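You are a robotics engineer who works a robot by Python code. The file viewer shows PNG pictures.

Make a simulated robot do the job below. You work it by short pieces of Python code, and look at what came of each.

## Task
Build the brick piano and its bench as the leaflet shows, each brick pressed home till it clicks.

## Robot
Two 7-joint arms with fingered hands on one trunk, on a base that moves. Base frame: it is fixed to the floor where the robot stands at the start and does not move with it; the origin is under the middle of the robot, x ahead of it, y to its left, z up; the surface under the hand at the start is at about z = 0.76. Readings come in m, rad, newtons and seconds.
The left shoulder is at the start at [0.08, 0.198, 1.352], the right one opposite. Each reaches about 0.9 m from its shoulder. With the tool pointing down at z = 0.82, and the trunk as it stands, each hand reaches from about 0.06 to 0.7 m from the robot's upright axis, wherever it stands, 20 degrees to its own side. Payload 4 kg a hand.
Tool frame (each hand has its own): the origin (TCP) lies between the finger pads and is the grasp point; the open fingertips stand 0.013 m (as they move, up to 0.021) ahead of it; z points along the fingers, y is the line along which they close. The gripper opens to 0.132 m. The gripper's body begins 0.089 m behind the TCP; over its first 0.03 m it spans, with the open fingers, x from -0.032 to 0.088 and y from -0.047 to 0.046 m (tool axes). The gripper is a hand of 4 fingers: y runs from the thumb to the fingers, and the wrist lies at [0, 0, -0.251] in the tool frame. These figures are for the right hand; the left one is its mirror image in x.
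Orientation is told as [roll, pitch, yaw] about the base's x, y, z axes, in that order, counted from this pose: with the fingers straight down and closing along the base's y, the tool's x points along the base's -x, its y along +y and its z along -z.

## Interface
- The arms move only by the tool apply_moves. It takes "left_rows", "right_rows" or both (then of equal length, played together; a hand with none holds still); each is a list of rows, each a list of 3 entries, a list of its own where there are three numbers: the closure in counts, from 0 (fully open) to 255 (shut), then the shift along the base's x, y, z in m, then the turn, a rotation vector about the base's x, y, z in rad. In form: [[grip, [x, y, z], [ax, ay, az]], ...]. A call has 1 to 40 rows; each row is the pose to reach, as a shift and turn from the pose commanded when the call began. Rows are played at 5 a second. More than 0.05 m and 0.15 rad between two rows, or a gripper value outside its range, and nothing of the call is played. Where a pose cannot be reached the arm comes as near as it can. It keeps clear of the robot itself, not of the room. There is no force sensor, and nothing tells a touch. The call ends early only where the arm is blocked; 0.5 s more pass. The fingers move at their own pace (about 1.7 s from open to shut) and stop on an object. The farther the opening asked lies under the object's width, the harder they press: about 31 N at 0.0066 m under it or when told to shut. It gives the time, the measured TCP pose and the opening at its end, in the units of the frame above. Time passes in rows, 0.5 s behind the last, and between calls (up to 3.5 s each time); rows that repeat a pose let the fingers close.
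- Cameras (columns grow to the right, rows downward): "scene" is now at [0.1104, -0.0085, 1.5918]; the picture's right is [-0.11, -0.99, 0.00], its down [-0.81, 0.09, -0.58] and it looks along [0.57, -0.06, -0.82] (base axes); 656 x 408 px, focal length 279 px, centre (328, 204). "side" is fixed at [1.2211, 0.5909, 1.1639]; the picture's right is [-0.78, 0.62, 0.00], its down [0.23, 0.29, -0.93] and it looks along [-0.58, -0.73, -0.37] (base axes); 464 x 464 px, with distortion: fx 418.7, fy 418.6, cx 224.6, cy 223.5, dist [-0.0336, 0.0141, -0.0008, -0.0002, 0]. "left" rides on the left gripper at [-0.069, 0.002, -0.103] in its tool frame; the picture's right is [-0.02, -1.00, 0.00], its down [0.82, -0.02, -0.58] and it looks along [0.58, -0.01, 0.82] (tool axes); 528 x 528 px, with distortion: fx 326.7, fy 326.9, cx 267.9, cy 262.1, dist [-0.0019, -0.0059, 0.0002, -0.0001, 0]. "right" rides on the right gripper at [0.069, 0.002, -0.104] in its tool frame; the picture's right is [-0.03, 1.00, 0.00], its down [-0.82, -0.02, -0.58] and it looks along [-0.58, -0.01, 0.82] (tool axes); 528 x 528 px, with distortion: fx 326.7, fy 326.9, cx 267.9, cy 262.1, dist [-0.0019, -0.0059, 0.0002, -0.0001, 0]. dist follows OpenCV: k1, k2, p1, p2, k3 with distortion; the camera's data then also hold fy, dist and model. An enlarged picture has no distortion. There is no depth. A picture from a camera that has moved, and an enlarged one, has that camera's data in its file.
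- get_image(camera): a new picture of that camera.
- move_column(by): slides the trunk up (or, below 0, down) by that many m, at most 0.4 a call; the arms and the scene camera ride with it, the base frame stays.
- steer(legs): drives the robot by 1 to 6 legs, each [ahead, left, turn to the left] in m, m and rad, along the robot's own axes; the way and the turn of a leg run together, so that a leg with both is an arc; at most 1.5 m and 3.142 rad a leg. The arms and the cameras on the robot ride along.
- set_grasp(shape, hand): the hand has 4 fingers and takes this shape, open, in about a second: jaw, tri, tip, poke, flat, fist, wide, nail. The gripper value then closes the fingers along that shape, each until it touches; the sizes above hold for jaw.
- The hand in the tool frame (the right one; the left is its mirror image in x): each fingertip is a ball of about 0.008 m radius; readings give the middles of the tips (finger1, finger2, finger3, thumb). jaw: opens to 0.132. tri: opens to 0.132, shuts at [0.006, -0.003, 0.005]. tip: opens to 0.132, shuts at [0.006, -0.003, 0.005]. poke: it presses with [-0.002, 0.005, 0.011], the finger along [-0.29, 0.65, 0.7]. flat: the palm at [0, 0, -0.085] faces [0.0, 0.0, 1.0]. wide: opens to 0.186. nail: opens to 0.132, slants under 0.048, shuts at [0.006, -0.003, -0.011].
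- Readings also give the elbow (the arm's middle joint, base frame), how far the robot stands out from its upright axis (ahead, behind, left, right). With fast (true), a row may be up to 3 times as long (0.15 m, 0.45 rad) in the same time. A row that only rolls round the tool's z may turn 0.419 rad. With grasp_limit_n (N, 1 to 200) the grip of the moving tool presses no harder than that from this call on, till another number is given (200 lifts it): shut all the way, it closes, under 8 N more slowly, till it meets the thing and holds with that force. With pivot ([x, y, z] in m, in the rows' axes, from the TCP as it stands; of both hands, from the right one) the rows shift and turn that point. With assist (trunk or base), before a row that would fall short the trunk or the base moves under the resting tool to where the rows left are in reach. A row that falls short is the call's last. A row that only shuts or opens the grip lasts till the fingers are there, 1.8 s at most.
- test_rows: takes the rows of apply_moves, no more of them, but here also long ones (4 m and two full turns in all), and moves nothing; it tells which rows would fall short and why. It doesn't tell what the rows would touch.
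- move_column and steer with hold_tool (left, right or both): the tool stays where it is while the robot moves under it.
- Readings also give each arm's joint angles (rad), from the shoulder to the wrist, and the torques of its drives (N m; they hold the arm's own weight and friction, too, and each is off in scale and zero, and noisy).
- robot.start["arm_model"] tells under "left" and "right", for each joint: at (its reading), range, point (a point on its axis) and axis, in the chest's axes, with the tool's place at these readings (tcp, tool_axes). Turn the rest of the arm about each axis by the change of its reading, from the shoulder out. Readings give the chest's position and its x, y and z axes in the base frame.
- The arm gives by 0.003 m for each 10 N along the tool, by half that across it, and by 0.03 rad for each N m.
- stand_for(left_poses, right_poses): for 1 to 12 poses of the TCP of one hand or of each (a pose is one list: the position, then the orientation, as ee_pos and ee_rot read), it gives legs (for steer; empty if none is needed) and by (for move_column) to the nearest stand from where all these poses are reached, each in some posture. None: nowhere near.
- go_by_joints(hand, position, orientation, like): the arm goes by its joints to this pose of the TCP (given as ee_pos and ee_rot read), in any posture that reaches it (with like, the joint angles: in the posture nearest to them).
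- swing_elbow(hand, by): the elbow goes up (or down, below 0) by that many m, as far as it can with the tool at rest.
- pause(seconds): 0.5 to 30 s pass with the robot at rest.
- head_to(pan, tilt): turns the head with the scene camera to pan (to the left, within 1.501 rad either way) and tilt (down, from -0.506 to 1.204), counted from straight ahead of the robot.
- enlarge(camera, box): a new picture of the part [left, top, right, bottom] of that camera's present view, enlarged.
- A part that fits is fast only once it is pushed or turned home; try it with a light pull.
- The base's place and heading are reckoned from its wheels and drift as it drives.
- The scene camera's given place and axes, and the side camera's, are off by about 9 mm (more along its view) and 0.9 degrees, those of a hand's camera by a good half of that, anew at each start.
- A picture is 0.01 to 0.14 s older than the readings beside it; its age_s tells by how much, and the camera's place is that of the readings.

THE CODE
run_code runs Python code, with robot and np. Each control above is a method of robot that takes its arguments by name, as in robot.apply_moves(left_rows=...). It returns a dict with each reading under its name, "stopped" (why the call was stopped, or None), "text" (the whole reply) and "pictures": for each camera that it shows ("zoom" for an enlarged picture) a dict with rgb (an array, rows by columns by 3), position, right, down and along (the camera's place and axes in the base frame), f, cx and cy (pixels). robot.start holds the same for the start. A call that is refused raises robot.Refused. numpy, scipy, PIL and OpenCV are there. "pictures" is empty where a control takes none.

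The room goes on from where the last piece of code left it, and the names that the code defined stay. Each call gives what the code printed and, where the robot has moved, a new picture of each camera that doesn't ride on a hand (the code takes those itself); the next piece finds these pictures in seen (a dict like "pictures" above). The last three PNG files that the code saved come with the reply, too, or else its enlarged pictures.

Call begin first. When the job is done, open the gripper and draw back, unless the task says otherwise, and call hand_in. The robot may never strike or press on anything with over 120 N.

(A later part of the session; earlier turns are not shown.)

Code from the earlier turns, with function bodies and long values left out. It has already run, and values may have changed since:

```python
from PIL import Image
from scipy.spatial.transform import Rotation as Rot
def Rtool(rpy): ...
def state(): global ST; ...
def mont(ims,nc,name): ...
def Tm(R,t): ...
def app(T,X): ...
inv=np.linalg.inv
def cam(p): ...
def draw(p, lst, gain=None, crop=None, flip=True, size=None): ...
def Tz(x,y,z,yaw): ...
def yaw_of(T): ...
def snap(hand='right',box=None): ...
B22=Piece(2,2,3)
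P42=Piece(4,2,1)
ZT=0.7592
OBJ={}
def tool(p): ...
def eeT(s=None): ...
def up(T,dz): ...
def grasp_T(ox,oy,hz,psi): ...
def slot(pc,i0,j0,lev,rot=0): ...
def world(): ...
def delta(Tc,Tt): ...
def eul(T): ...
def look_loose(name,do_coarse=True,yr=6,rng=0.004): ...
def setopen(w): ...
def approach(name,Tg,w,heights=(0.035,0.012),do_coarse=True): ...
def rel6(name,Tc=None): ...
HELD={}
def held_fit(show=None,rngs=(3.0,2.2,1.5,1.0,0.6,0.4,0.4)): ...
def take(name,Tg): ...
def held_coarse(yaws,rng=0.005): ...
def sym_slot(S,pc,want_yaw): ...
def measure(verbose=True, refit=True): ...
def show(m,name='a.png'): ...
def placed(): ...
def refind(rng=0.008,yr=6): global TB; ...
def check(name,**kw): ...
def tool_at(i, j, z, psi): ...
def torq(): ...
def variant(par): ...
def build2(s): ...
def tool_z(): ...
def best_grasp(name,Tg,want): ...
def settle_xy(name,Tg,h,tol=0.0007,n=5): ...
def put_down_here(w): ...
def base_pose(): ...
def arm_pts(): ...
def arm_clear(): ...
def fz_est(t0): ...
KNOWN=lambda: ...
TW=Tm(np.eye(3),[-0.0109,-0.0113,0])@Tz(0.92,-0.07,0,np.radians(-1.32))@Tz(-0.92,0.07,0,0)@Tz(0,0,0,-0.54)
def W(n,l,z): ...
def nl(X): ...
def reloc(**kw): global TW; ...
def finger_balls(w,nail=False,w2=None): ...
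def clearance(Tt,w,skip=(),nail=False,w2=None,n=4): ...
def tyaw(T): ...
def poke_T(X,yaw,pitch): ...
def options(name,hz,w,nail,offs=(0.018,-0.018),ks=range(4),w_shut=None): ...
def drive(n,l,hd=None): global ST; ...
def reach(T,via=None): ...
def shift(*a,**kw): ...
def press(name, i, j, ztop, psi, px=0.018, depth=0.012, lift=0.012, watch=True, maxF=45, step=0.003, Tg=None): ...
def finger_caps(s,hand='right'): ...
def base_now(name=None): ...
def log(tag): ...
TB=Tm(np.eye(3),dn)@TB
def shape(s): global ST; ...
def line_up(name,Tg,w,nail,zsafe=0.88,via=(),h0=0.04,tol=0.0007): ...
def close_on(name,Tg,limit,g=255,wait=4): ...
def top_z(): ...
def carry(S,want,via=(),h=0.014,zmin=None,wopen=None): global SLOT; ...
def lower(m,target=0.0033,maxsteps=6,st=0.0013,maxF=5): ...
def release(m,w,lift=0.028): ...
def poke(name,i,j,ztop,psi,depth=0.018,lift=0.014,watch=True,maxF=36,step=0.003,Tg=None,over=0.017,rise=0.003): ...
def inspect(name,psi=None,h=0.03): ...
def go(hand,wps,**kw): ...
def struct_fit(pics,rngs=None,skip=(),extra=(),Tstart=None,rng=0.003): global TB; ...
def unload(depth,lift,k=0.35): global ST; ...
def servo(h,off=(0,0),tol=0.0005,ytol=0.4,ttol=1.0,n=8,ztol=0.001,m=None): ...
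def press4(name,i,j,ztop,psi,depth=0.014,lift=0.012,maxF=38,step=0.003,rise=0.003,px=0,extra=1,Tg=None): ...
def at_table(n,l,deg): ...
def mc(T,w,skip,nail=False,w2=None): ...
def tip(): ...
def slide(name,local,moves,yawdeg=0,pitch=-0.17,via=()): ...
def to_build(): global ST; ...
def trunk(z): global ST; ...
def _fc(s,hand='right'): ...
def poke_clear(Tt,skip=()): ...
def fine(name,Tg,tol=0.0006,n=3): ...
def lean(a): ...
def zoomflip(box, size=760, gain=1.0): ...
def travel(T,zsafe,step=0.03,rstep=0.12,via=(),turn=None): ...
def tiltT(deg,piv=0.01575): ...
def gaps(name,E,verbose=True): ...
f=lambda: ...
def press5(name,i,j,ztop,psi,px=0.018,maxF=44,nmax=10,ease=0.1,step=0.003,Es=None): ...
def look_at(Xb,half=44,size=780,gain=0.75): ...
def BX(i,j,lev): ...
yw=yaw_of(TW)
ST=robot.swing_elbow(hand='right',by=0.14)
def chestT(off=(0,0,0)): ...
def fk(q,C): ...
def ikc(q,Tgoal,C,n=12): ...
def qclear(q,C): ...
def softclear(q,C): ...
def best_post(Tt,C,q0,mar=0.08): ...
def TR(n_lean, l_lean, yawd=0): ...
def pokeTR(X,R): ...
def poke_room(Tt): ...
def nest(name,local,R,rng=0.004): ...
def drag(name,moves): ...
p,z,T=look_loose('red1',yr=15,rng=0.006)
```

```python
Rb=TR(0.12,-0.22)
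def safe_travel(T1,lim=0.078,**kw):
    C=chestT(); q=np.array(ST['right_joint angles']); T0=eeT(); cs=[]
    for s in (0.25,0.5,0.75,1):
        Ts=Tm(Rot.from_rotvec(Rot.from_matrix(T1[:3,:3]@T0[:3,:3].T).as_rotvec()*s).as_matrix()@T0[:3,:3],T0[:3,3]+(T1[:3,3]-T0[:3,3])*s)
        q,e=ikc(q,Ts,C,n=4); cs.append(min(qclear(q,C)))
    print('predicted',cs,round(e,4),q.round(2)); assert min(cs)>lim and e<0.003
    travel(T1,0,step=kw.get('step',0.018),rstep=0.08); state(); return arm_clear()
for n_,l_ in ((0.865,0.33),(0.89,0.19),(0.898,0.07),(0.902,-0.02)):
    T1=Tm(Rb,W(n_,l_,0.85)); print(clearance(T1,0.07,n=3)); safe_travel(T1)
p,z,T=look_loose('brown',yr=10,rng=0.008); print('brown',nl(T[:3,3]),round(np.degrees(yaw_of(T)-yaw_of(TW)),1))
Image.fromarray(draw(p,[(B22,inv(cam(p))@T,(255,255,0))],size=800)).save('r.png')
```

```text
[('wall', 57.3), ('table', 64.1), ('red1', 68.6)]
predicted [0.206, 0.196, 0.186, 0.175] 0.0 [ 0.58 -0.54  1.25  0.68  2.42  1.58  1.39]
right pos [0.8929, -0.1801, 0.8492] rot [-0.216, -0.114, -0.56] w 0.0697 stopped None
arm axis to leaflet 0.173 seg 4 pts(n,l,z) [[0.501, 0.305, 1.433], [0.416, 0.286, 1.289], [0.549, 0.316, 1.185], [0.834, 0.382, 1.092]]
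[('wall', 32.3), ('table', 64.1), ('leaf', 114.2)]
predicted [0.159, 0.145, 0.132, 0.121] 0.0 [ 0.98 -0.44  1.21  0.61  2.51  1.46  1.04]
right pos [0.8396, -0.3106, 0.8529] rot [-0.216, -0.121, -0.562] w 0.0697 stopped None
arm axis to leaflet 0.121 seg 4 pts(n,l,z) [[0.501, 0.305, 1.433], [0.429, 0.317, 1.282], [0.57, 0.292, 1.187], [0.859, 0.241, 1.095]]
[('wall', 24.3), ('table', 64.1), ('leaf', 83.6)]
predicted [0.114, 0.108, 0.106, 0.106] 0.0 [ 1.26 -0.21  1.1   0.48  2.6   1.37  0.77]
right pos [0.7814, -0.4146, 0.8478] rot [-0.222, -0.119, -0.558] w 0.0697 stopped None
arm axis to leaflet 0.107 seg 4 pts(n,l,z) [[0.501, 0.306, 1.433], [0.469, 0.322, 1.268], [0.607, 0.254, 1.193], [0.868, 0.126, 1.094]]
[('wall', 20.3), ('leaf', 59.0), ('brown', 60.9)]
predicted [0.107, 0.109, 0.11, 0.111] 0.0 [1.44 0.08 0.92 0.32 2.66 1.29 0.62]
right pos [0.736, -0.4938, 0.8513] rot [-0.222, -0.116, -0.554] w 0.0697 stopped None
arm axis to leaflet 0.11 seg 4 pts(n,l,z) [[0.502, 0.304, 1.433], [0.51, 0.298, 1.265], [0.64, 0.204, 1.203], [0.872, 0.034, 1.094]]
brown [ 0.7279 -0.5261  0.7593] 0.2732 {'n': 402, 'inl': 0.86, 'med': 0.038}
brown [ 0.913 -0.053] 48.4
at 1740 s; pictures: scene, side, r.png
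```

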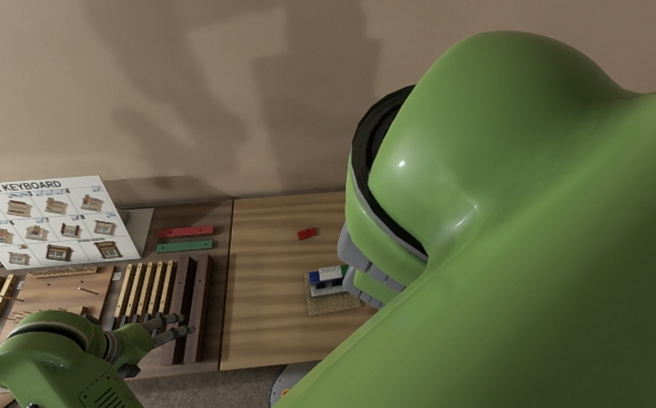

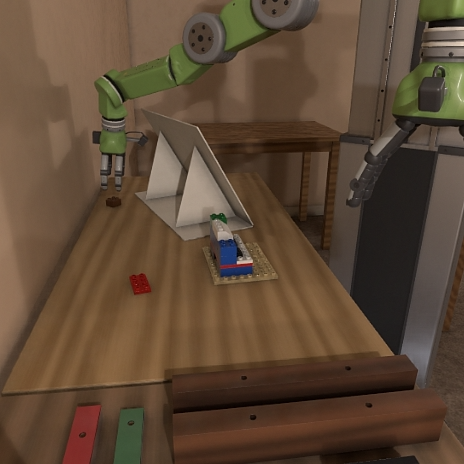

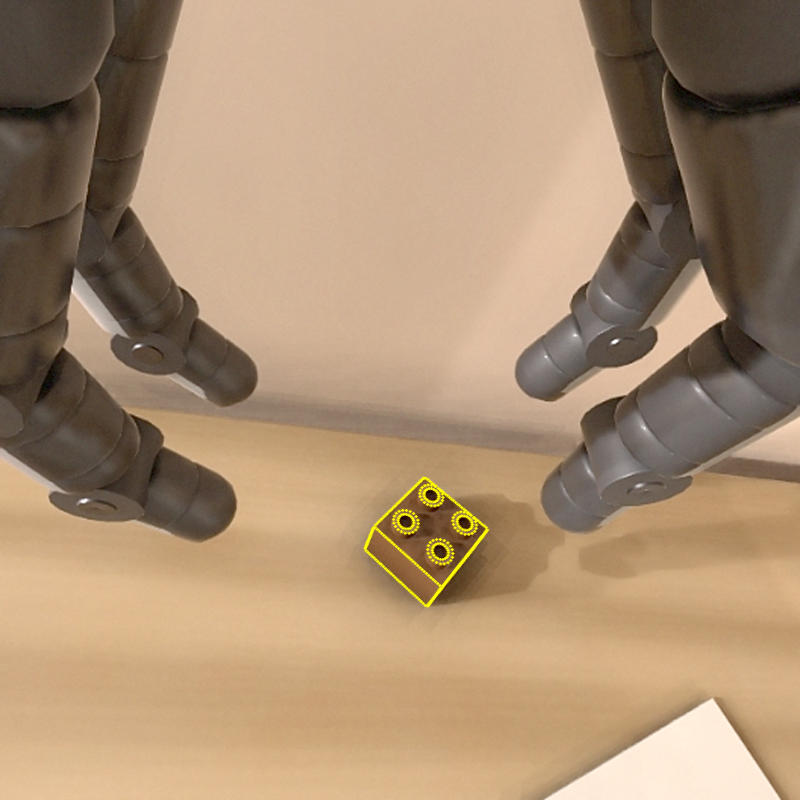

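```python
def ground(p,uf,vf,size,z=ZT):
    Cw=cam(p); u,v=528-uf*528/size,528-vf*528/size; dw=Cw[:3,:3]@np.array([(u-p['cx'])/p['f'],(v-p['cy'])/p['f'],1]); return Cw[:3,3]+(z-Cw[2,3])/dw[2]*dw
wn=[nl(ground(p,*uv,800))[0] for uv in((150,412),(400,438),(760,474))]; print('table back edge n',wn,'leaflet foot corner',nl(ground(p,714,699,800)))
assert min(wn)>0.964
Rb=TR(0.135,-0.22); Tt=pokeTR(OBJ['brown'][1][:3,3]+[0,0,B22.h+0.0112],Rb); print(poke_room(Tt),clearance(up(Tt,0.045),0.07,n=2))
qk,ek=ikc(np.array(ST['right_joint angles']),Tt,chestT()); print(qk.round(2),ek,qclear(qk,chestT())); assert ek<0.002 and min(qclear(qk,chestT()))>0.077
nest('brown',(0,0),Rb)
print(ST['right_joint angles'])
```

```text
table back edge n [np.float64(0.968), np.float64(0.97), np.float64(0.973)] leaflet foot corner [ 0.862 -0.163]
{'table': 40, 'wall': 13, 'leaf': 64} [('wall', 13.2), ('brown', 40.5)]
[1.49 0.42 0.47 0.23 2.75 1.03 0.68] 4.52501049667352e-14 [0.285, 0.174, 0.101, 0.087, 0.118]
right pos [0.7241, -0.5241, 0.8388] rot [-0.224, -0.135, -0.563] w 0.0697 stopped None
arm axis to leaflet 0.106 seg 4 pts(n,l,z) [[0.502, 0.305, 1.431], [0.532, 0.28, 1.268], [0.657, 0.18, 1.205], [0.876, 0.003, 1.081]]
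brown [ 0.7275 -0.5261  0.7592] 0.2728 {'n': 403, 'inl': 0.95, 'med': 0.03}
[ 0.912 -0.053]
arm axis to leaflet 0.095 seg 4 pts(n,l,z) [[0.502, 0.305, 1.43], [0.543, 0.272, 1.27], [0.665, 0.174, 1.199], [0.878, 0.003, 1.059]]
arm axis to leaflet 0.089 seg 4 pts(n,l,z) [[0.502, 0.305, 1.43], [0.549, 0.267, 1.273], [0.669, 0.17, 1.197], [0.878, 0.003, 1.046]]
brown [ 0.7269 -0.5266  0.7593] 0.2666 {'n': 273, 'inl': 0.66, 'med': 0.095}
[ -0.3  -0.3 -10.2]
arm axis to leaflet 0.083 seg 4 pts(n,l,z) [[0.501, 0.304, 1.428], [0.553, 0.262, 1.274], [0.672, 0.166, 1.194], [0.877, 0.001, 1.037]]
[1.487, 0.417, 0.457, 0.279, 2.751, 1.061, 0.667]
at 1748 s; pictures: scene, side, r.png
```

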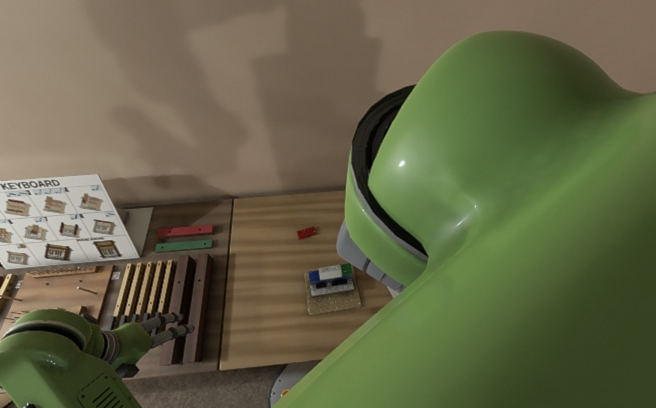

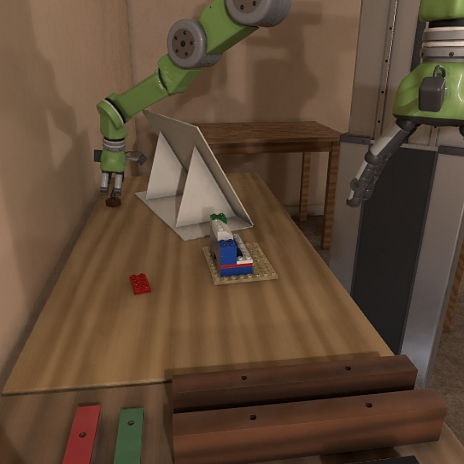

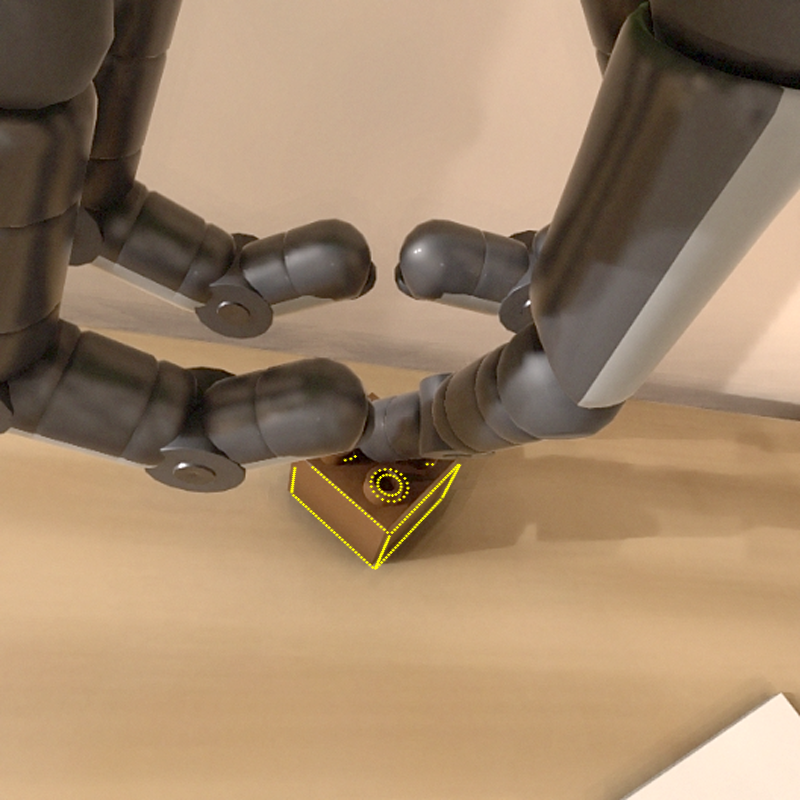

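```python
q=np.array(ST['right_joint angles']); T0=eeT(); C=chestT()
for dn,dl in ((-0.003,0.03),(-0.008,0.08),(-0.014,0.14),(-0.022,0.2),(-0.035,0.26),(-0.06,0.34)):
    q,e=ikc(q,Tm(np.eye(3),TW[:3,:3]@[dn,dl,0])@T0,C,n=3); print(dn,dl,min(qclear(q,C)),q[4].round(2))
drag('brown',[(-0.003,0.03)])
```

```text
-0.003 0.03 0.08 2.72
-0.008 0.08 0.075 2.68
-0.014 0.14 0.07 2.63
-0.022 0.2 0.076 2.59
-0.035 0.26 0.096 2.54
-0.06 0.34 0.134 2.49
arm axis to leaflet 0.079 seg 4 pts(n,l,z) [[0.5, 0.305, 1.428], [0.535, 0.279, 1.265], [0.655, 0.191, 1.182], [0.874, 0.03, 1.037]]
brown [ 0.7401 -0.5037  0.7594] 0.2758 {'n': 208, 'inl': 0.75, 'med': 0.035}
piece [ 0.911 -0.027] 48.5 tcp [ 0.909 -0.023] 0.0352 [1.442, 0.257, 0.593, 0.349, 2.723, 1.115, 0.696]
at 1750 s; pictures: scene, side, r.png
```

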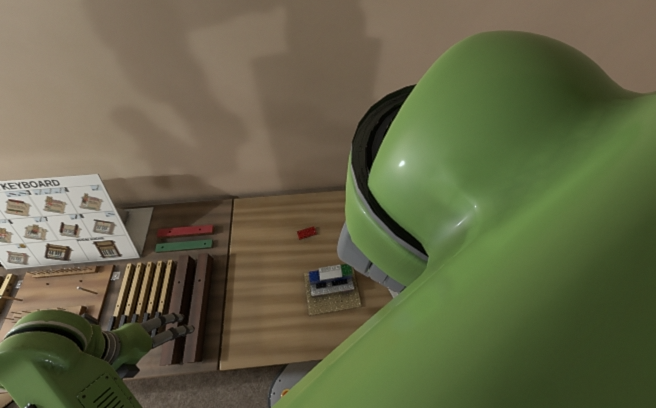

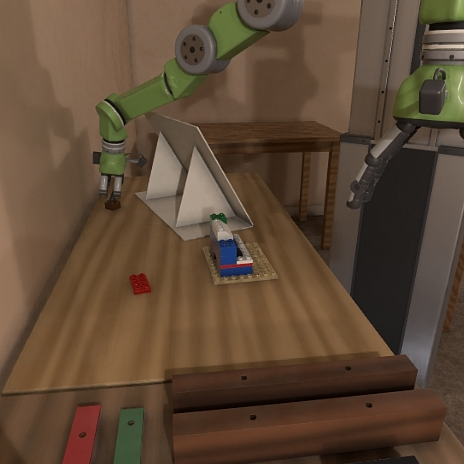

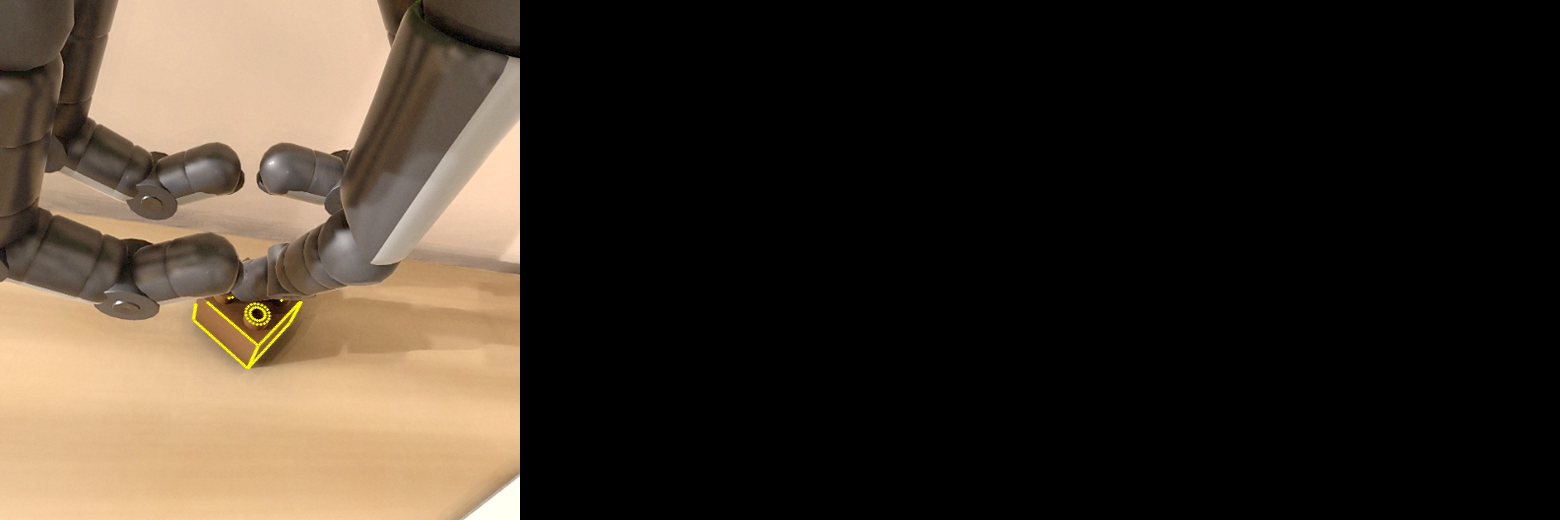

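```python
drag('brown',[(0,0.03)])
ST=robot.swing_elbow(hand='right',by=0.025); print(ST['stopped']); state(); arm_clear(); print(ST['right_joint angles'],nl(eeT()[:3,3]),eeT()[2,3]-ZT)
drag('brown',[(0,0.05),(-0.002,0.06),(-0.01,0.06)])
```

```text
arm axis to leaflet 0.076 seg 4 pts(n,l,z) [[0.5, 0.304, 1.428], [0.52, 0.291, 1.262], [0.643, 0.211, 1.173], [0.873, 0.06, 1.037]]
brown [ 0.756  -0.4804  0.7594] 0.2728 {'n': 211, 'inl': 0.71, 'med': 0.05}
piece [0.912 0.001] 48.4 tcp [0.91  0.006] 0.0355 [1.388, 0.143, 0.677, 0.407, 2.695, 1.157, 0.74]
None
arm axis to leaflet 0.088 seg 4 pts(n,l,z) [[0.5, 0.306, 1.433], [0.522, 0.291, 1.267], [0.652, 0.207, 1.194], [0.874, 0.063, 1.037]]
[1.386, 0.155, 0.766, 0.232, 2.717, 1.073, 0.778] [0.91  0.008] 0.034499999999999975
arm axis to leaflet 0.084 seg 4 pts(n,l,z) [[0.499, 0.304, 1.431], [0.498, 0.305, 1.263], [0.632, 0.235, 1.182], [0.873, 0.111, 1.037]]
brown [ 0.7817 -0.4365  0.7594] 0.2878 {'n': 209, 'inl': 0.82, 'med': 0.035}
piece [0.91  0.052] 49.2 tcp [0.909 0.057] 0.035 [1.286, -0.009, 0.874, 0.333, 2.672, 1.145, 0.86]
arm axis to leaflet 0.083 seg 4 pts(n,l,z) [[0.499, 0.304, 1.431], [0.474, 0.313, 1.266], [0.612, 0.264, 1.175], [0.87, 0.172, 1.037]]
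brown [ 0.8137 -0.3833  0.7593] 0.2716 {'n': 212, 'inl': 0.85, 'med': 0.032}
piece [0.908 0.114] 48.3 tcp [0.908 0.118] 0.035 [1.152, -0.159, 0.965, 0.417, 2.625, 1.203, 0.984]
arm axis to leaflet 0.093 seg 4 pts(n,l,z) [[0.499, 0.304, 1.432], [0.453, 0.314, 1.27], [0.59, 0.286, 1.171], [0.862, 0.23, 1.038]]
brown [ 0.8376 -0.3316  0.7594] 0.2643 {'n': 214, 'inl': 0.75, 'med': 0.051}
piece [0.9  0.17] 47.9 tcp [0.898 0.178] 0.036 [1.011, -0.283, 1.026, 0.497, 2.58, 1.251, 1.115]
at 1765 s; pictures: scene, side, r.png
```

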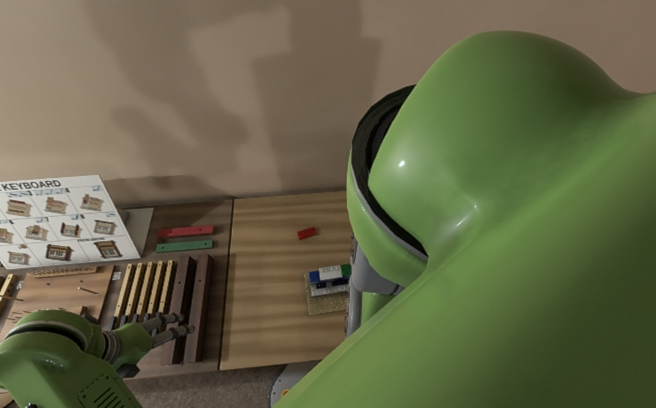

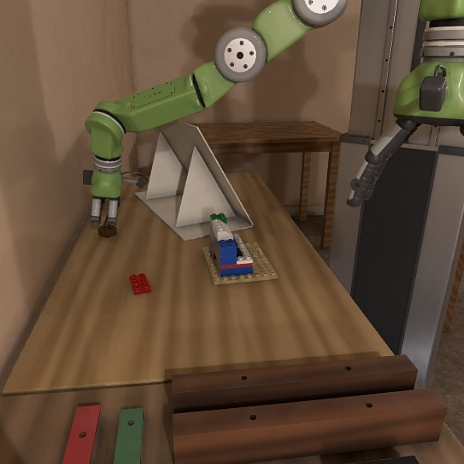

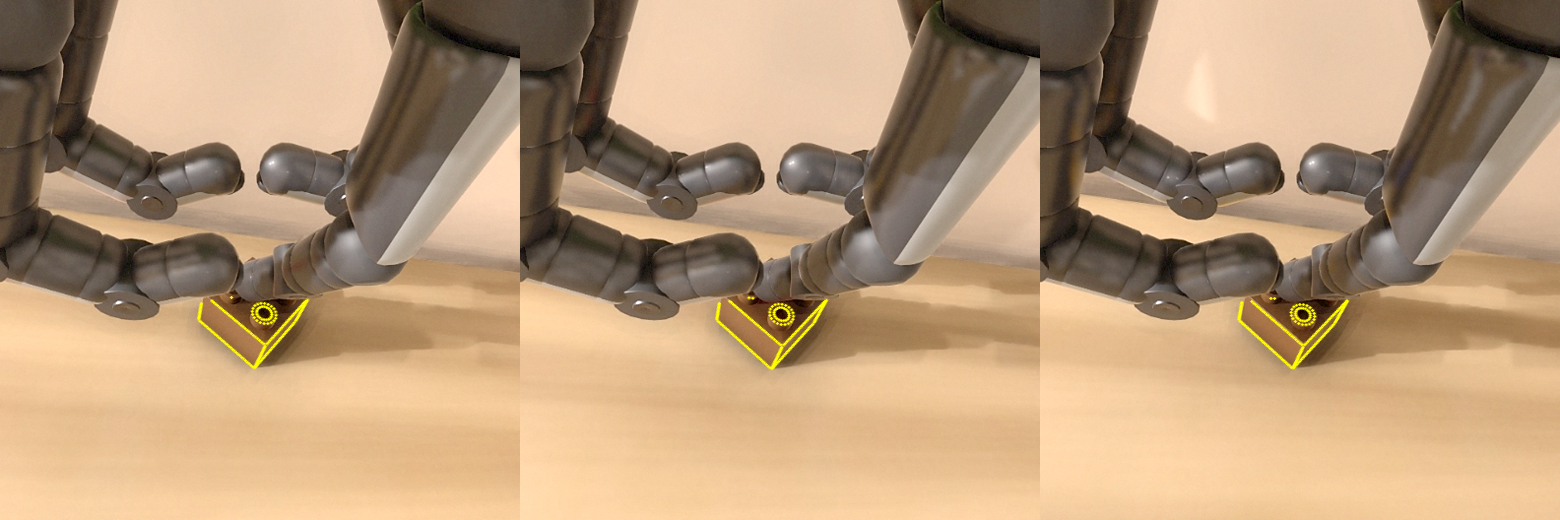

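```python
shift([0,0,-0.001]); drag('brown',[(-0.025,0.06),(-0.035,0.07)])
shift([0,0,0.05],step=0.006); shape('jaw'); setopen(0.042); state()
p,z,T=look_loose('brown',yr=15,rng=0.006); print('brown',nl(T[:3,3]),round(np.degrees(yaw_of(T)-yaw_of(TW)),1))
options('brown',0.0205,0.042,False,offs=(0.018,))
for k in range(4):
    Tt=T@grasp_T(0,0,0.0205,k*np.pi/2)@Tz(-0.018,0,0,0)
    if abs(tyaw(Tt))<90: qk,ek=ikc(np.array(ST['right_joint angles']),Tt,chestT()); print(k,tyaw(Tt),qk.round(2),round(ek,4),qclear(qk,chestT()),reach(Tt))
```

```text
arm axis to leaflet 0.113 seg 4 pts(n,l,z) [[0.499, 0.304, 1.431], [0.428, 0.307, 1.279], [0.558, 0.302, 1.168], [0.837, 0.291, 1.038]]
brown [ 0.8504 -0.2643  0.7594] 0.2791 {'n': 211, 'inl': 0.82, 'med': 0.026}
piece [0.874 0.234] 48.7 tcp [0.873 0.237] 0.0345 [0.848, -0.438, 1.089, 0.602, 2.536, 1.309, 1.262]
arm axis to leaflet 0.148 seg 4 pts(n,l,z) [[0.499, 0.306, 1.432], [0.41, 0.289, 1.291], [0.527, 0.311, 1.167], [0.801, 0.362, 1.038]]
brown [ 0.8586 -0.1873  0.7595] 0.2695 {'n': 204, 'inl': 0.92, 'med': 0.074}
piece [0.839 0.303] 48.2 tcp [0.837 0.308] 0.0348 [0.623, -0.572, 1.122, 0.707, 2.485, 1.377, 1.463]
brown [ 0.8555 -0.1818  0.7595] 0.2687 {'n': 404, 'inl': 0.93, 'med': 0.028}
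brown [0.834 0.306] 48.1
0 0.018 48.1 [('table', 5.6), ('red1', 36.8), ('wall', 61.6), ('green', 119.2)] 
1 0.018 138.1 [('table', 5.6), ('red1', 38.6), ('wall', 66.6), ('base', 95.9)] 
2 0.018 -131.9 [('table', 5.6), ('red1', 56.1), ('wall', 70.8), ('base', 96.0)] 
3 0.018 -41.9 [('table', 5.6), ('wall', 62.2), ('red1', 68.4), ('green', 111.1)] 
0 48.1 [ 0.77 -0.4   1.12  0.49  2.73  1.43  0.36] 0.0 [0.361, 0.209, 0.138, 0.13, 0.206] every row is in reach
3 -41.9 [ 0.84 -0.37  0.99  0.63  2.71  1.49  1.83] 0.0 [0.358, 0.2, 0.124, 0.114, 0.194] every row is in reach
at 1780 s; pictures: scene, side, r.png
```

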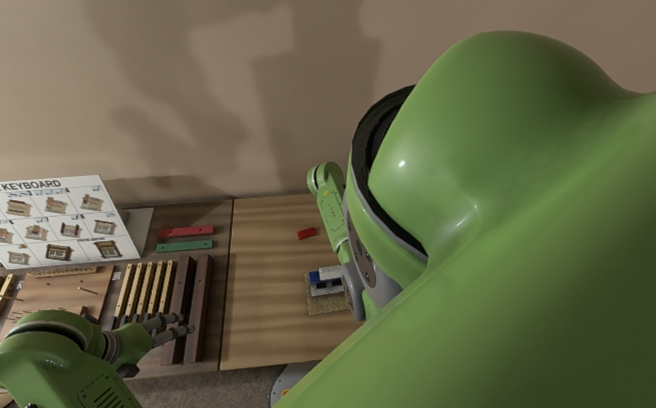

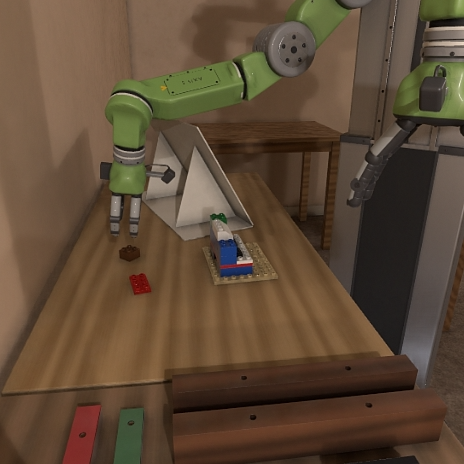

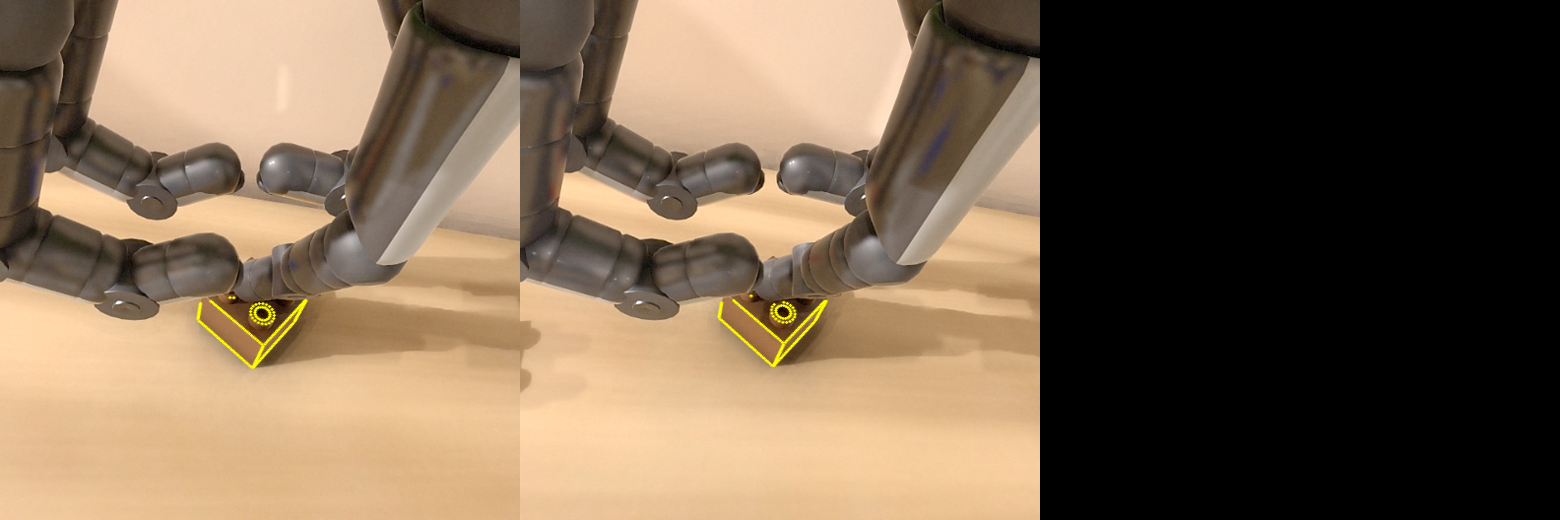

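```python
Tg=grasp_T(0,0,0.0205,0)@Tz(-0.018,0,0,0)
r=line_up('brown',Tg,0.042,False,zsafe=0.84)
fine('brown',Tg,tol=0.0009)
r=close_on('brown',Tg,10,wait=5)
```

```text
right pos [0.8734, -0.1761, 0.8406] rot [-0.001, 0.0, 0.275] w 0.0421 stopped None
brown [ 0.8567 -0.1822  0.7596] 0.2695 {'n': 356, 'inl': 0.94, 'med': 0.081}
brown [ 0.8564 -0.1797  0.7594] 0.269 {'n': 355, 'inl': 0.82, 'med': 0.071}
arm axis to leaflet 0.134 seg 4 pts(n,l,z) [[0.5, 0.304, 1.433], [0.43, 0.301, 1.281], [0.568, 0.307, 1.179], [0.847, 0.317, 1.051]]
clearance [('table', 5.5), ('red1', 34.9), ('wall', 62.0), ('green', 118.2)]
brown [ 0.8557 -0.1817  0.7595] 0.2713 {'n': 355, 'inl': 0.6, 'med': 0.085}
brown [ 0.8566 -0.1825  0.7596] 0.2697 {'n': 355, 'inl': 0.96, 'med': 0.036}
brown [ 0.8564 -0.1814  0.7595] 0.2691 {'n': 355, 'inl': 0.95, 'med': 0.026}
left [ 0.5 -0.4  0.7] [-1.  3.  6.]
brown [ 0.8577 -0.1813  0.7597] 0.2698 {'n': 355, 'inl': 0.61, 'med': 0.122}
at grasp [ 0.9  0.7 -1.5]
brown [ 0.8557 -0.1819  0.7595] 0.2696 {'n': 355, 'inl': 0.7, 'med': 0.109}
  fine [ 0.02 -0.12  1.41] [-0.06  0.16  0.34]
brown [ 0.8558 -0.1819  0.7593] 0.2697 {'n': 355, 'inl': 0.88, 'med': 0.085}
  fine [ 0.1  -0.11  1.21] [-0.06  0.16  0.35]
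brown [ 0.8573 -0.1812  0.7594] 0.2682 {'n': 355, 'inl': 0.95, 'med': 0.029}
  fine [ 0.59  0.31 -1.33] [-0.2   0.28  0.27]
shut 0.0184 [[0.0183, 0.0212, 0.0055], [-0.018, 0.0049, 0.0047], [-0.0179, -0.0053, 0.0051], [0.0186, -0.0218, 0.0057]]
held: tool in piece mm [18.34 -0.32 19.65] deg [ 0.05 -0.2   0.07] {'n': 332, 'inl': 0.97, 'med': 0.03} w 0.0184
held: tool in piece mm [18.33 -0.35 19.67] deg [-0.01 -0.19  0.01] {'n': 332, 'inl': 0.96, 'med': 0.03} w 0.0184
held: tool in piece mm [18.32 -0.35 19.66] deg [ 0.01 -0.18  0.03] {'n': 332, 'inl': 0.95, 'med': 0.028} w 0.0184
held: tool in piece mm [18.33 -0.35 19.64] deg [ 0.03 -0.17  0.04] {'n': 332, 'inl': 0.95, 'med': 0.026} w 0.0184
held: tool in piece mm [18.33 -0.35 19.65] deg [ 0.02 -0.17  0.03] {'n': 332, 'inl': 0.95, 'med': 0.026} w 0.0184
underside over table mm 14.1
at 1800 s; pictures: scene, side, a.png
```

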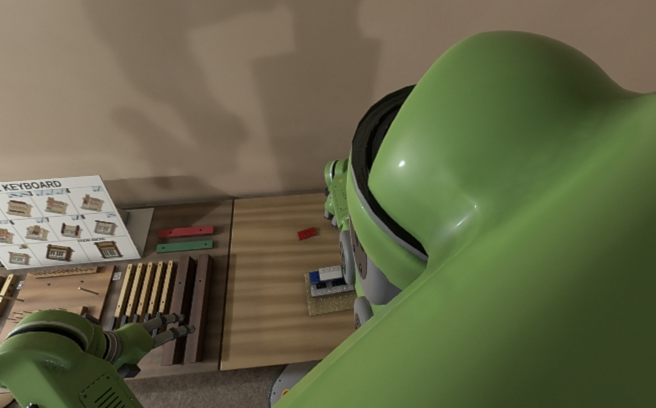

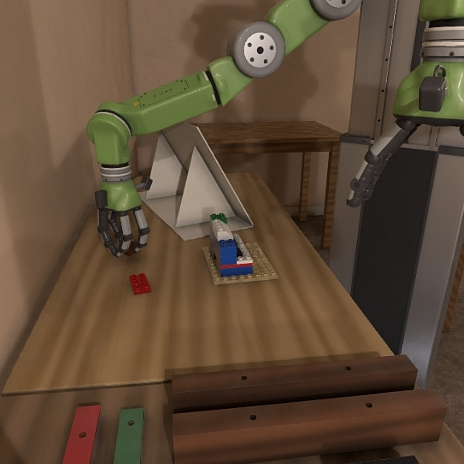

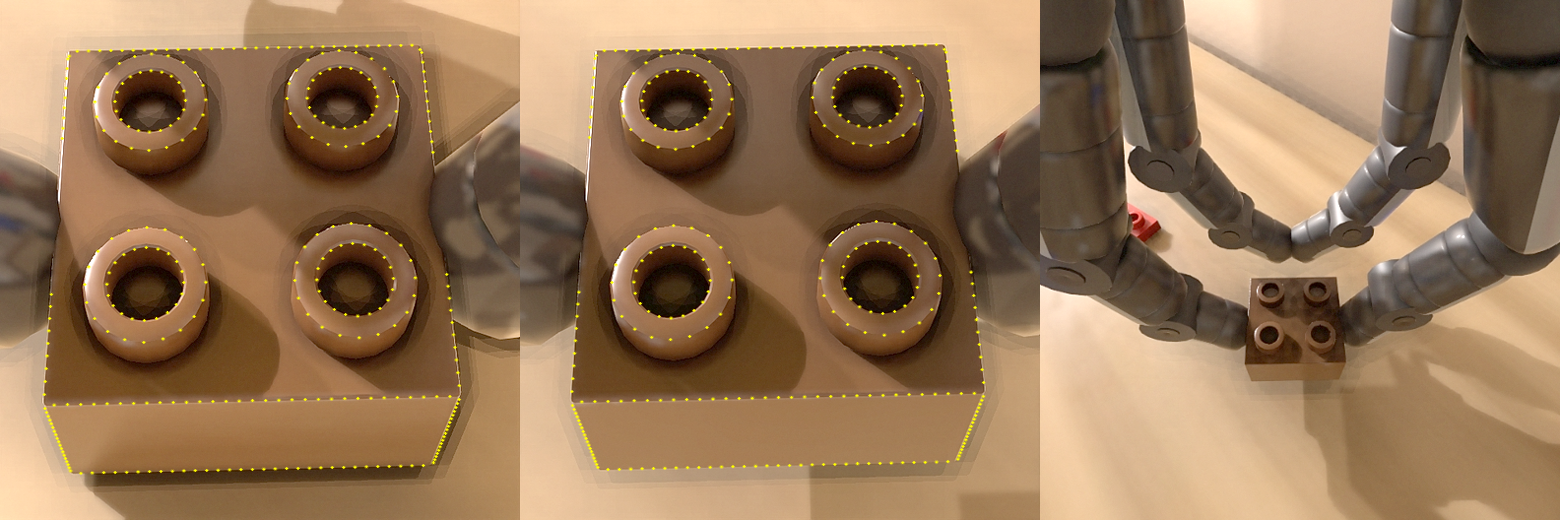

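```python
travel(Tm(Rtool([0,0,yw]),W(0.83,0.39,0.83)),0.83,step=0.015,rstep=0.09); state(); arm_clear()
ST=robot.swing_elbow(hand='right',by=-0.08); print(ST['stopped']); state(); arm_clear(); print(ST['right_joint angles'])
travel(Tm(Rtool([0,0,yw]),W(0.81,0.39,0.91)),0,step=0.015); state(); arm_clear(); print(ST['right_joint angles'])
drive(0.125,0.43); state(); print(nl(eeT()[:3,3]),eeT()[2,3]); held_fit()
travel(Tm(Rtool([0,0,yw]),W(0.60,0.40,0.91)),0,step=0.015); state()
p=reloc(); print(nl(TB[:3,3]))
```

```text
right pos [0.8986, -0.1088, 0.8291] rot [0.001, 0.0, -0.573] w 0.0184 stopped None
arm axis to leaflet 0.172 seg 4 pts(n,l,z) [[0.5, 0.304, 1.433], [0.417, 0.283, 1.288], [0.548, 0.316, 1.182], [0.829, 0.387, 1.08]]
None
arm axis to leaflet 0.161 seg 4 pts(n,l,z) [[0.501, 0.307, 1.406], [0.421, 0.287, 1.259], [0.537, 0.316, 1.137], [0.83, 0.39, 1.079]]
[0.56, -0.51, 1.072, 0.937, 2.576, 1.81, 1.253]
right pos [0.8804, -0.099, 0.91] rot [0.004, -0.004, -0.572] w 0.0185 stopped None
arm axis to leaflet 0.186 seg 4 pts(n,l,z) [[0.501, 0.307, 1.406], [0.393, 0.278, 1.28], [0.512, 0.31, 1.161], [0.809, 0.389, 1.163]]
[0.548, -0.724, 1.314, 1.105, 2.435, 2.086, 1.124]
base at [0.129 0.436] 0.238 stopped None
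[0.638 0.44 ] 0.9121
held: tool in piece mm [18.28 -0.51 19.74] deg [ 0.05 -0.24 -0.01] {'n': 329, 'inl': 0.94, 'med': 0.021} w 0.0185
right pos [0.7633, 0.0375, 0.9123] rot [0.004, -0.003, -0.575] w 0.0185 stopped stopped in row 2 (right hand): the arm was blocked (arm near the robot's body); the commanded pose is now the measured one
  ! stopped in row 2 (right hand): the arm was blocked (arm near the robot's body); the commanded pose is now the measured one
Traceback (most recent call last):
  File "code190", line 6, in <module>
    travel(Tm(Rtool([0,0,yw]),W(0.60,0.40,0.91)),0,step=0.015); state()
    ~~~~~~^^^^^^^^^^^^^^^^^^^^^^^^^^^^^^^^^^^^^^^^^^^^^^^^^^^^
  File "code160", line 16, in travel
    return go('right',wps,step=step,rstep=rstep)
  File "code64", line 10, in go
    s=_go2(hand,wps[:n],**kw); wps=wps[n:]
  File "code54", line 4, in go
    if s['stopped'] or 'out of reach' in s['text']: raise RuntimeError('move cut short')
                                                    ^^^^^^^^^^^^^^^^^^^^^^^^^^^^^^^^^^^^
RuntimeError: move cut short
at 1813 s; pictures: scene, side, 5060_zoom.png
```

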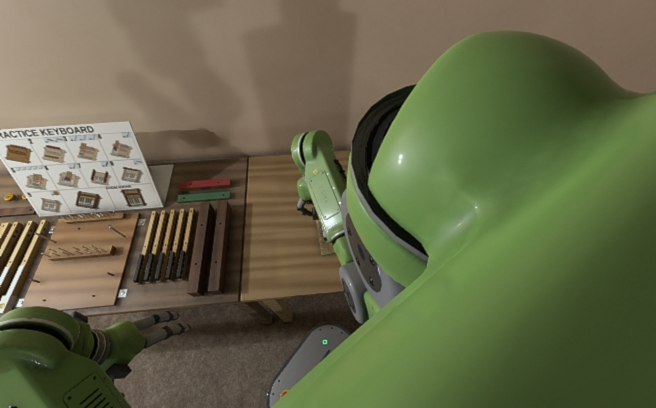

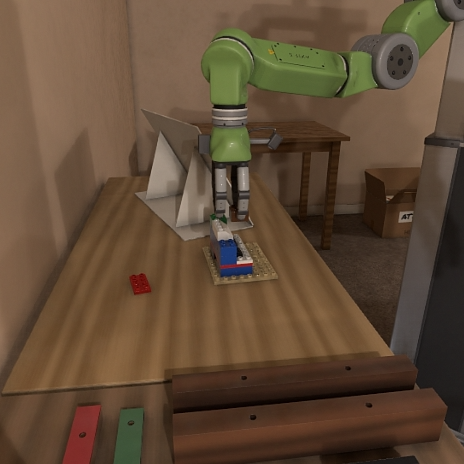

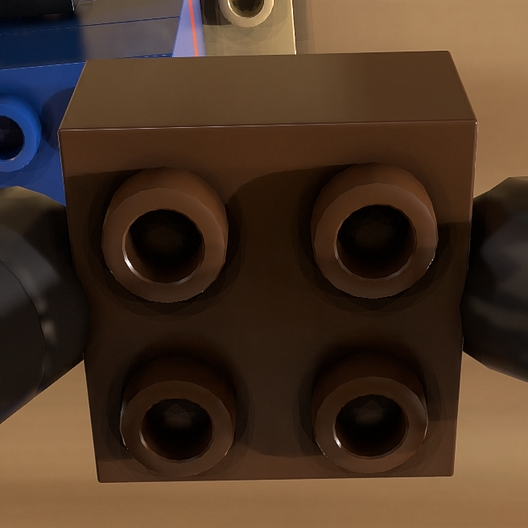

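```python
ST=robot.swing_elbow(hand='right',by=-0.06); print(ST['stopped']); state(); arm_clear(); print(ST['right_joint angles'],ST['chest position'])
trunk(1.43)
drive(0.078,0.43); state(); print(nl(eeT()[:3,3]),eeT()[2,3],ST['right_joint angles']); held_fit()
p=reloc(); print(nl(TB[:3,3]))
```

```text
None
arm axis to leaflet 0.243 seg 6 pts(n,l,z) [[0.327, 0.357, 1.407], [0.22, 0.328, 1.281], [0.339, 0.36, 1.161], [0.635, 0.439, 1.163]]
[0.548, -0.723, 1.311, 1.108, 2.433, 2.089, 1.124] [0.3336, 0.3087, 1.4066]
chest 1.4271 None
base at [0.076 0.428] 0.241 stopped None
[0.588 0.436] 0.9111 [0.548, -0.703, 1.272, 1.077, 2.475, 2.011, 1.166]
held: tool in piece mm [18.26 -1.31 20.03] deg [ 1.05 -0.24 -0.06] {'n': 329, 'inl': 0.97, 'med': 0.024} w 0.0172
reloc mm [ 0.  -0.2  0. ] deg -0.29 {'n': 3377, 'inl': 0.35, 'med': 0.225} ['red1', 'base', 'b22a', 'b22c', 'red2', 'white', 'k3', 'b22b', 'slope']
[0.607 0.363]
at 1818 s; pictures: scene, side, r.png
```

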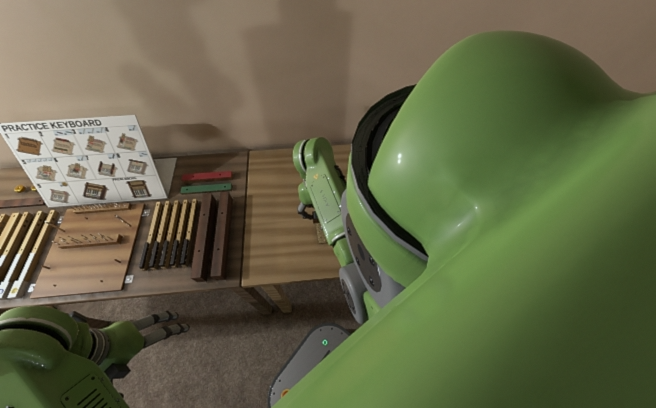

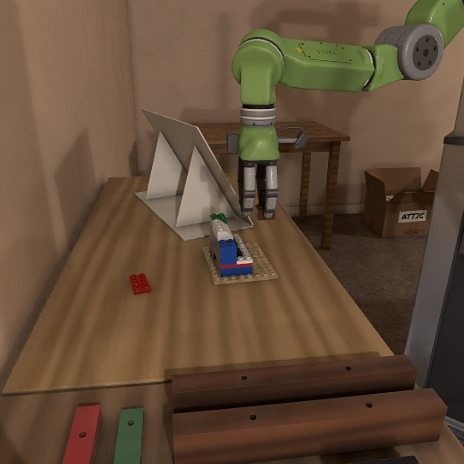

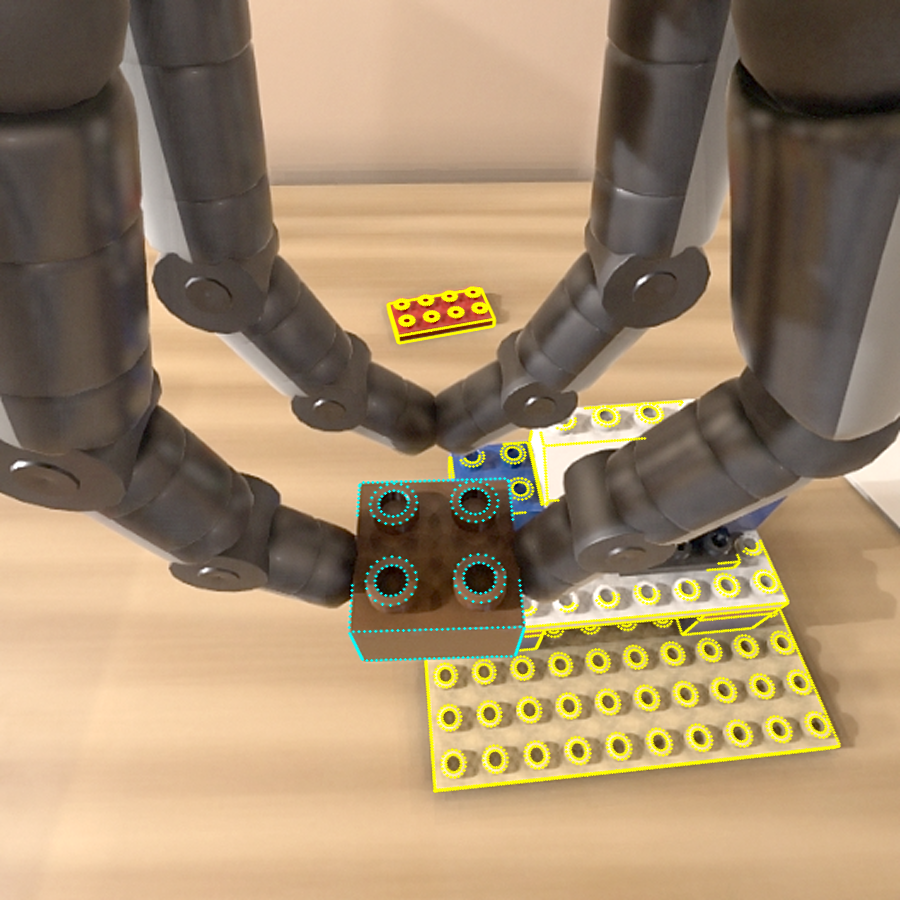

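```python
ST=robot.swing_elbow(hand='right',by=-0.07); print(ST['text'][:400]); state(); arm_clear(); print(ST['right_joint angles'],ST['chest position'])
S=slot(B22,4,0,0)
Tt=TB@sym_slot(S,B22,yaw_of(TW)+np.pi)@Tz(0,0,0.0033,0)@inv(HELD['T'])
print(tyaw(Tt),nl(Tt[:3,3]),clearance(Tt,0.042,skip=['brown']),clearance(Tt,0.03,skip=['brown'],w2=0))
print(ikc(np.array(ST['right_joint angles']),Tm(Rtool([0,0,yw]),Tt[:3,3]+[0,0,0.12]),chestT())[0].round(2))
```

```text
t: 1818.8
left_ee_pos: [0.6108, 0.5495, 1.037]
left_ee_rot: [0.0, -0.006, 0.235]
left_grip_width: 0.1321
left_shape: jaw
left_fingertips: [[-0.0182, 0.0738, 0.0053], [0.0185, 0.0735, 0.0051], [0.0179, -0.0742, 0.0053], [-0.0183, -0.0742, 0.0047]]
left_joint angles: [-0.211, -0.841, 1.47, 1.41, 1.932, 2.766, -2.569]
left_joint torques: [-0.54, 4.32, 9.72, 6.26, 0.04, 0.08, -0.03]
left_elbow: [0.320
arm axis to leaflet 0.252 seg 6 pts(n,l,z) [[0.276, 0.351, 1.408], [0.175, 0.323, 1.276], [0.288, 0.354, 1.15], [0.584, 0.435, 1.163]]
[0.546, -0.668, 1.204, 1.194, 2.403, 2.14, 1.094] [0.2879, 0.3325, 1.4078]
-176.1 [0.541 0.36 ] [('base', 4.2), ('table', 13.9), ('white', 23.4), ('red3', 23.8)] [('base', 3.1), ('table', 14.0), ('white', 23.4), ('red3', 23.8)]
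[ 0.78 -0.9   1.24  1.36  2.43  2.1   0.89]
at 1819 s; pictures: scene, side
```

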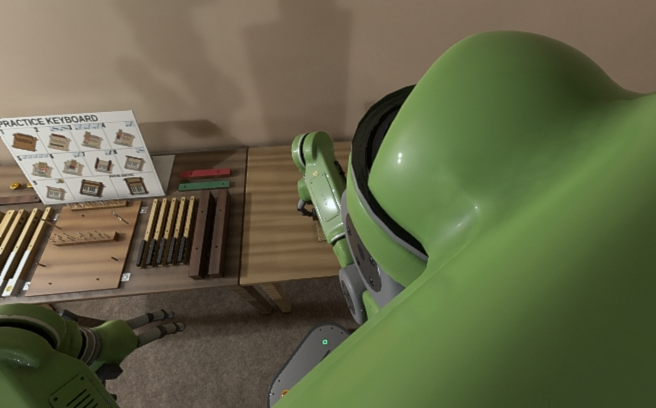

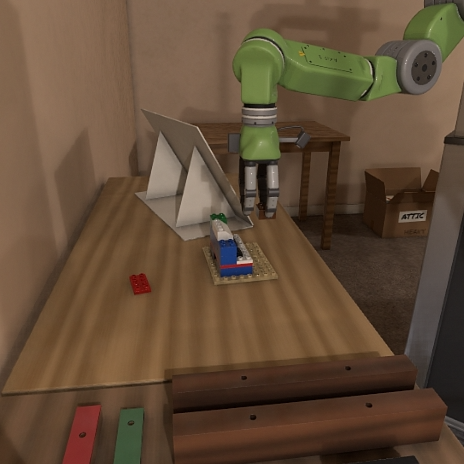

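```python
for k in range(3):
    ST=robot.swing_elbow(hand='right',by=-0.10); t=ST['text']; print([l for l in t.split('\n') if not any(l.startswith(x) for x in('left_','right_','t:','chest','head','robot x','stands','trunk'))],ST['stopped'])
    state(); print(ST['right_joint angles'],ST['right_elbow'],ST['chest position'])
    if ST['right_joint angles'][1]>-0.4: break
```

```text
['right hand out of reach, approached as far as the arm can: row 1'] None
[0.546, -0.668, 1.204, 1.194, 2.403, 2.138, 1.094] [0.4225, 0.1536, 1.1511] [0.288, 0.3325, 1.4078]
['right hand out of reach, approached as far as the arm can: row 1'] None
[0.546, -0.668, 1.204, 1.194, 2.403, 2.138, 1.094] [0.4225, 0.1536, 1.1511] [0.288, 0.3325, 1.4078]
['right hand out of reach, approached as far as the arm can: row 1'] None
[0.546, -0.668, 1.204, 1.194, 2.403, 2.138, 1.094] [0.4225, 0.1536, 1.1511] [0.288, 0.3325, 1.4078]
at 1826 s; pictures: scene, side
```

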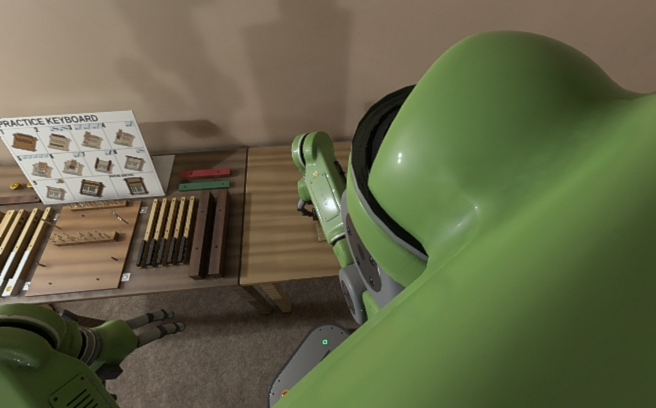

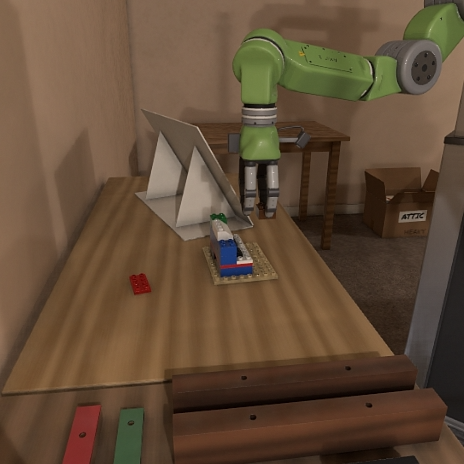

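```python
travel(Tm(Rtool([0,0,yw]),W(0.68,0.50,0.905)),0,step=0.015); state(); print(ST['right_joint angles'],ST['right_elbow'])
ST=robot.swing_elbow(hand='right',by=-0.07); print(ST['text'].split('\n')[-2:]); state(); print(ST['right_joint angles'],ST['right_elbow'],ST['chest position'])
trunk(1.43); state(); print(ST['right_joint angles'],ST['right_elbow'],ST['chest position']); held_fit()
```

```text
right pos [0.8305, 0.0629, 0.9055] rot [0.001, 0.001, -0.572] w 0.0181 stopped None
[0.459, -0.154, 0.988, 0.855, 2.433, 2.086, 1.213] [0.5308, 0.1319, 1.1565]
['chest axes: [[0.9722, 0.2341, -0.0014], [-0.2341, 0.9722, 0.0006], [0.0015, -0.0002, 1.0]]', 'head pan, tilt: [-0.899, 1.049]']
[0.459, -0.152, 0.986, 0.855, 2.435, 2.082, 1.215] [0.5308, 0.1319, 1.1565] [0.2886, 0.3316, 1.408]
chest 1.4285 None
[0.459, -0.14, 0.951, 0.826, 2.478, 2.004, 1.258] [0.532, 0.1329, 1.1711] [0.2882, 0.3325, 1.4285]
held: tool in piece mm [18.27 -0.63 19.94] deg [ 0.54 -0.21 -0.01] {'n': 327, 'inl': 0.96, 'med': 0.027} w 0.018
at 1832 s; pictures: scene, side, 5093_zoom.png
```

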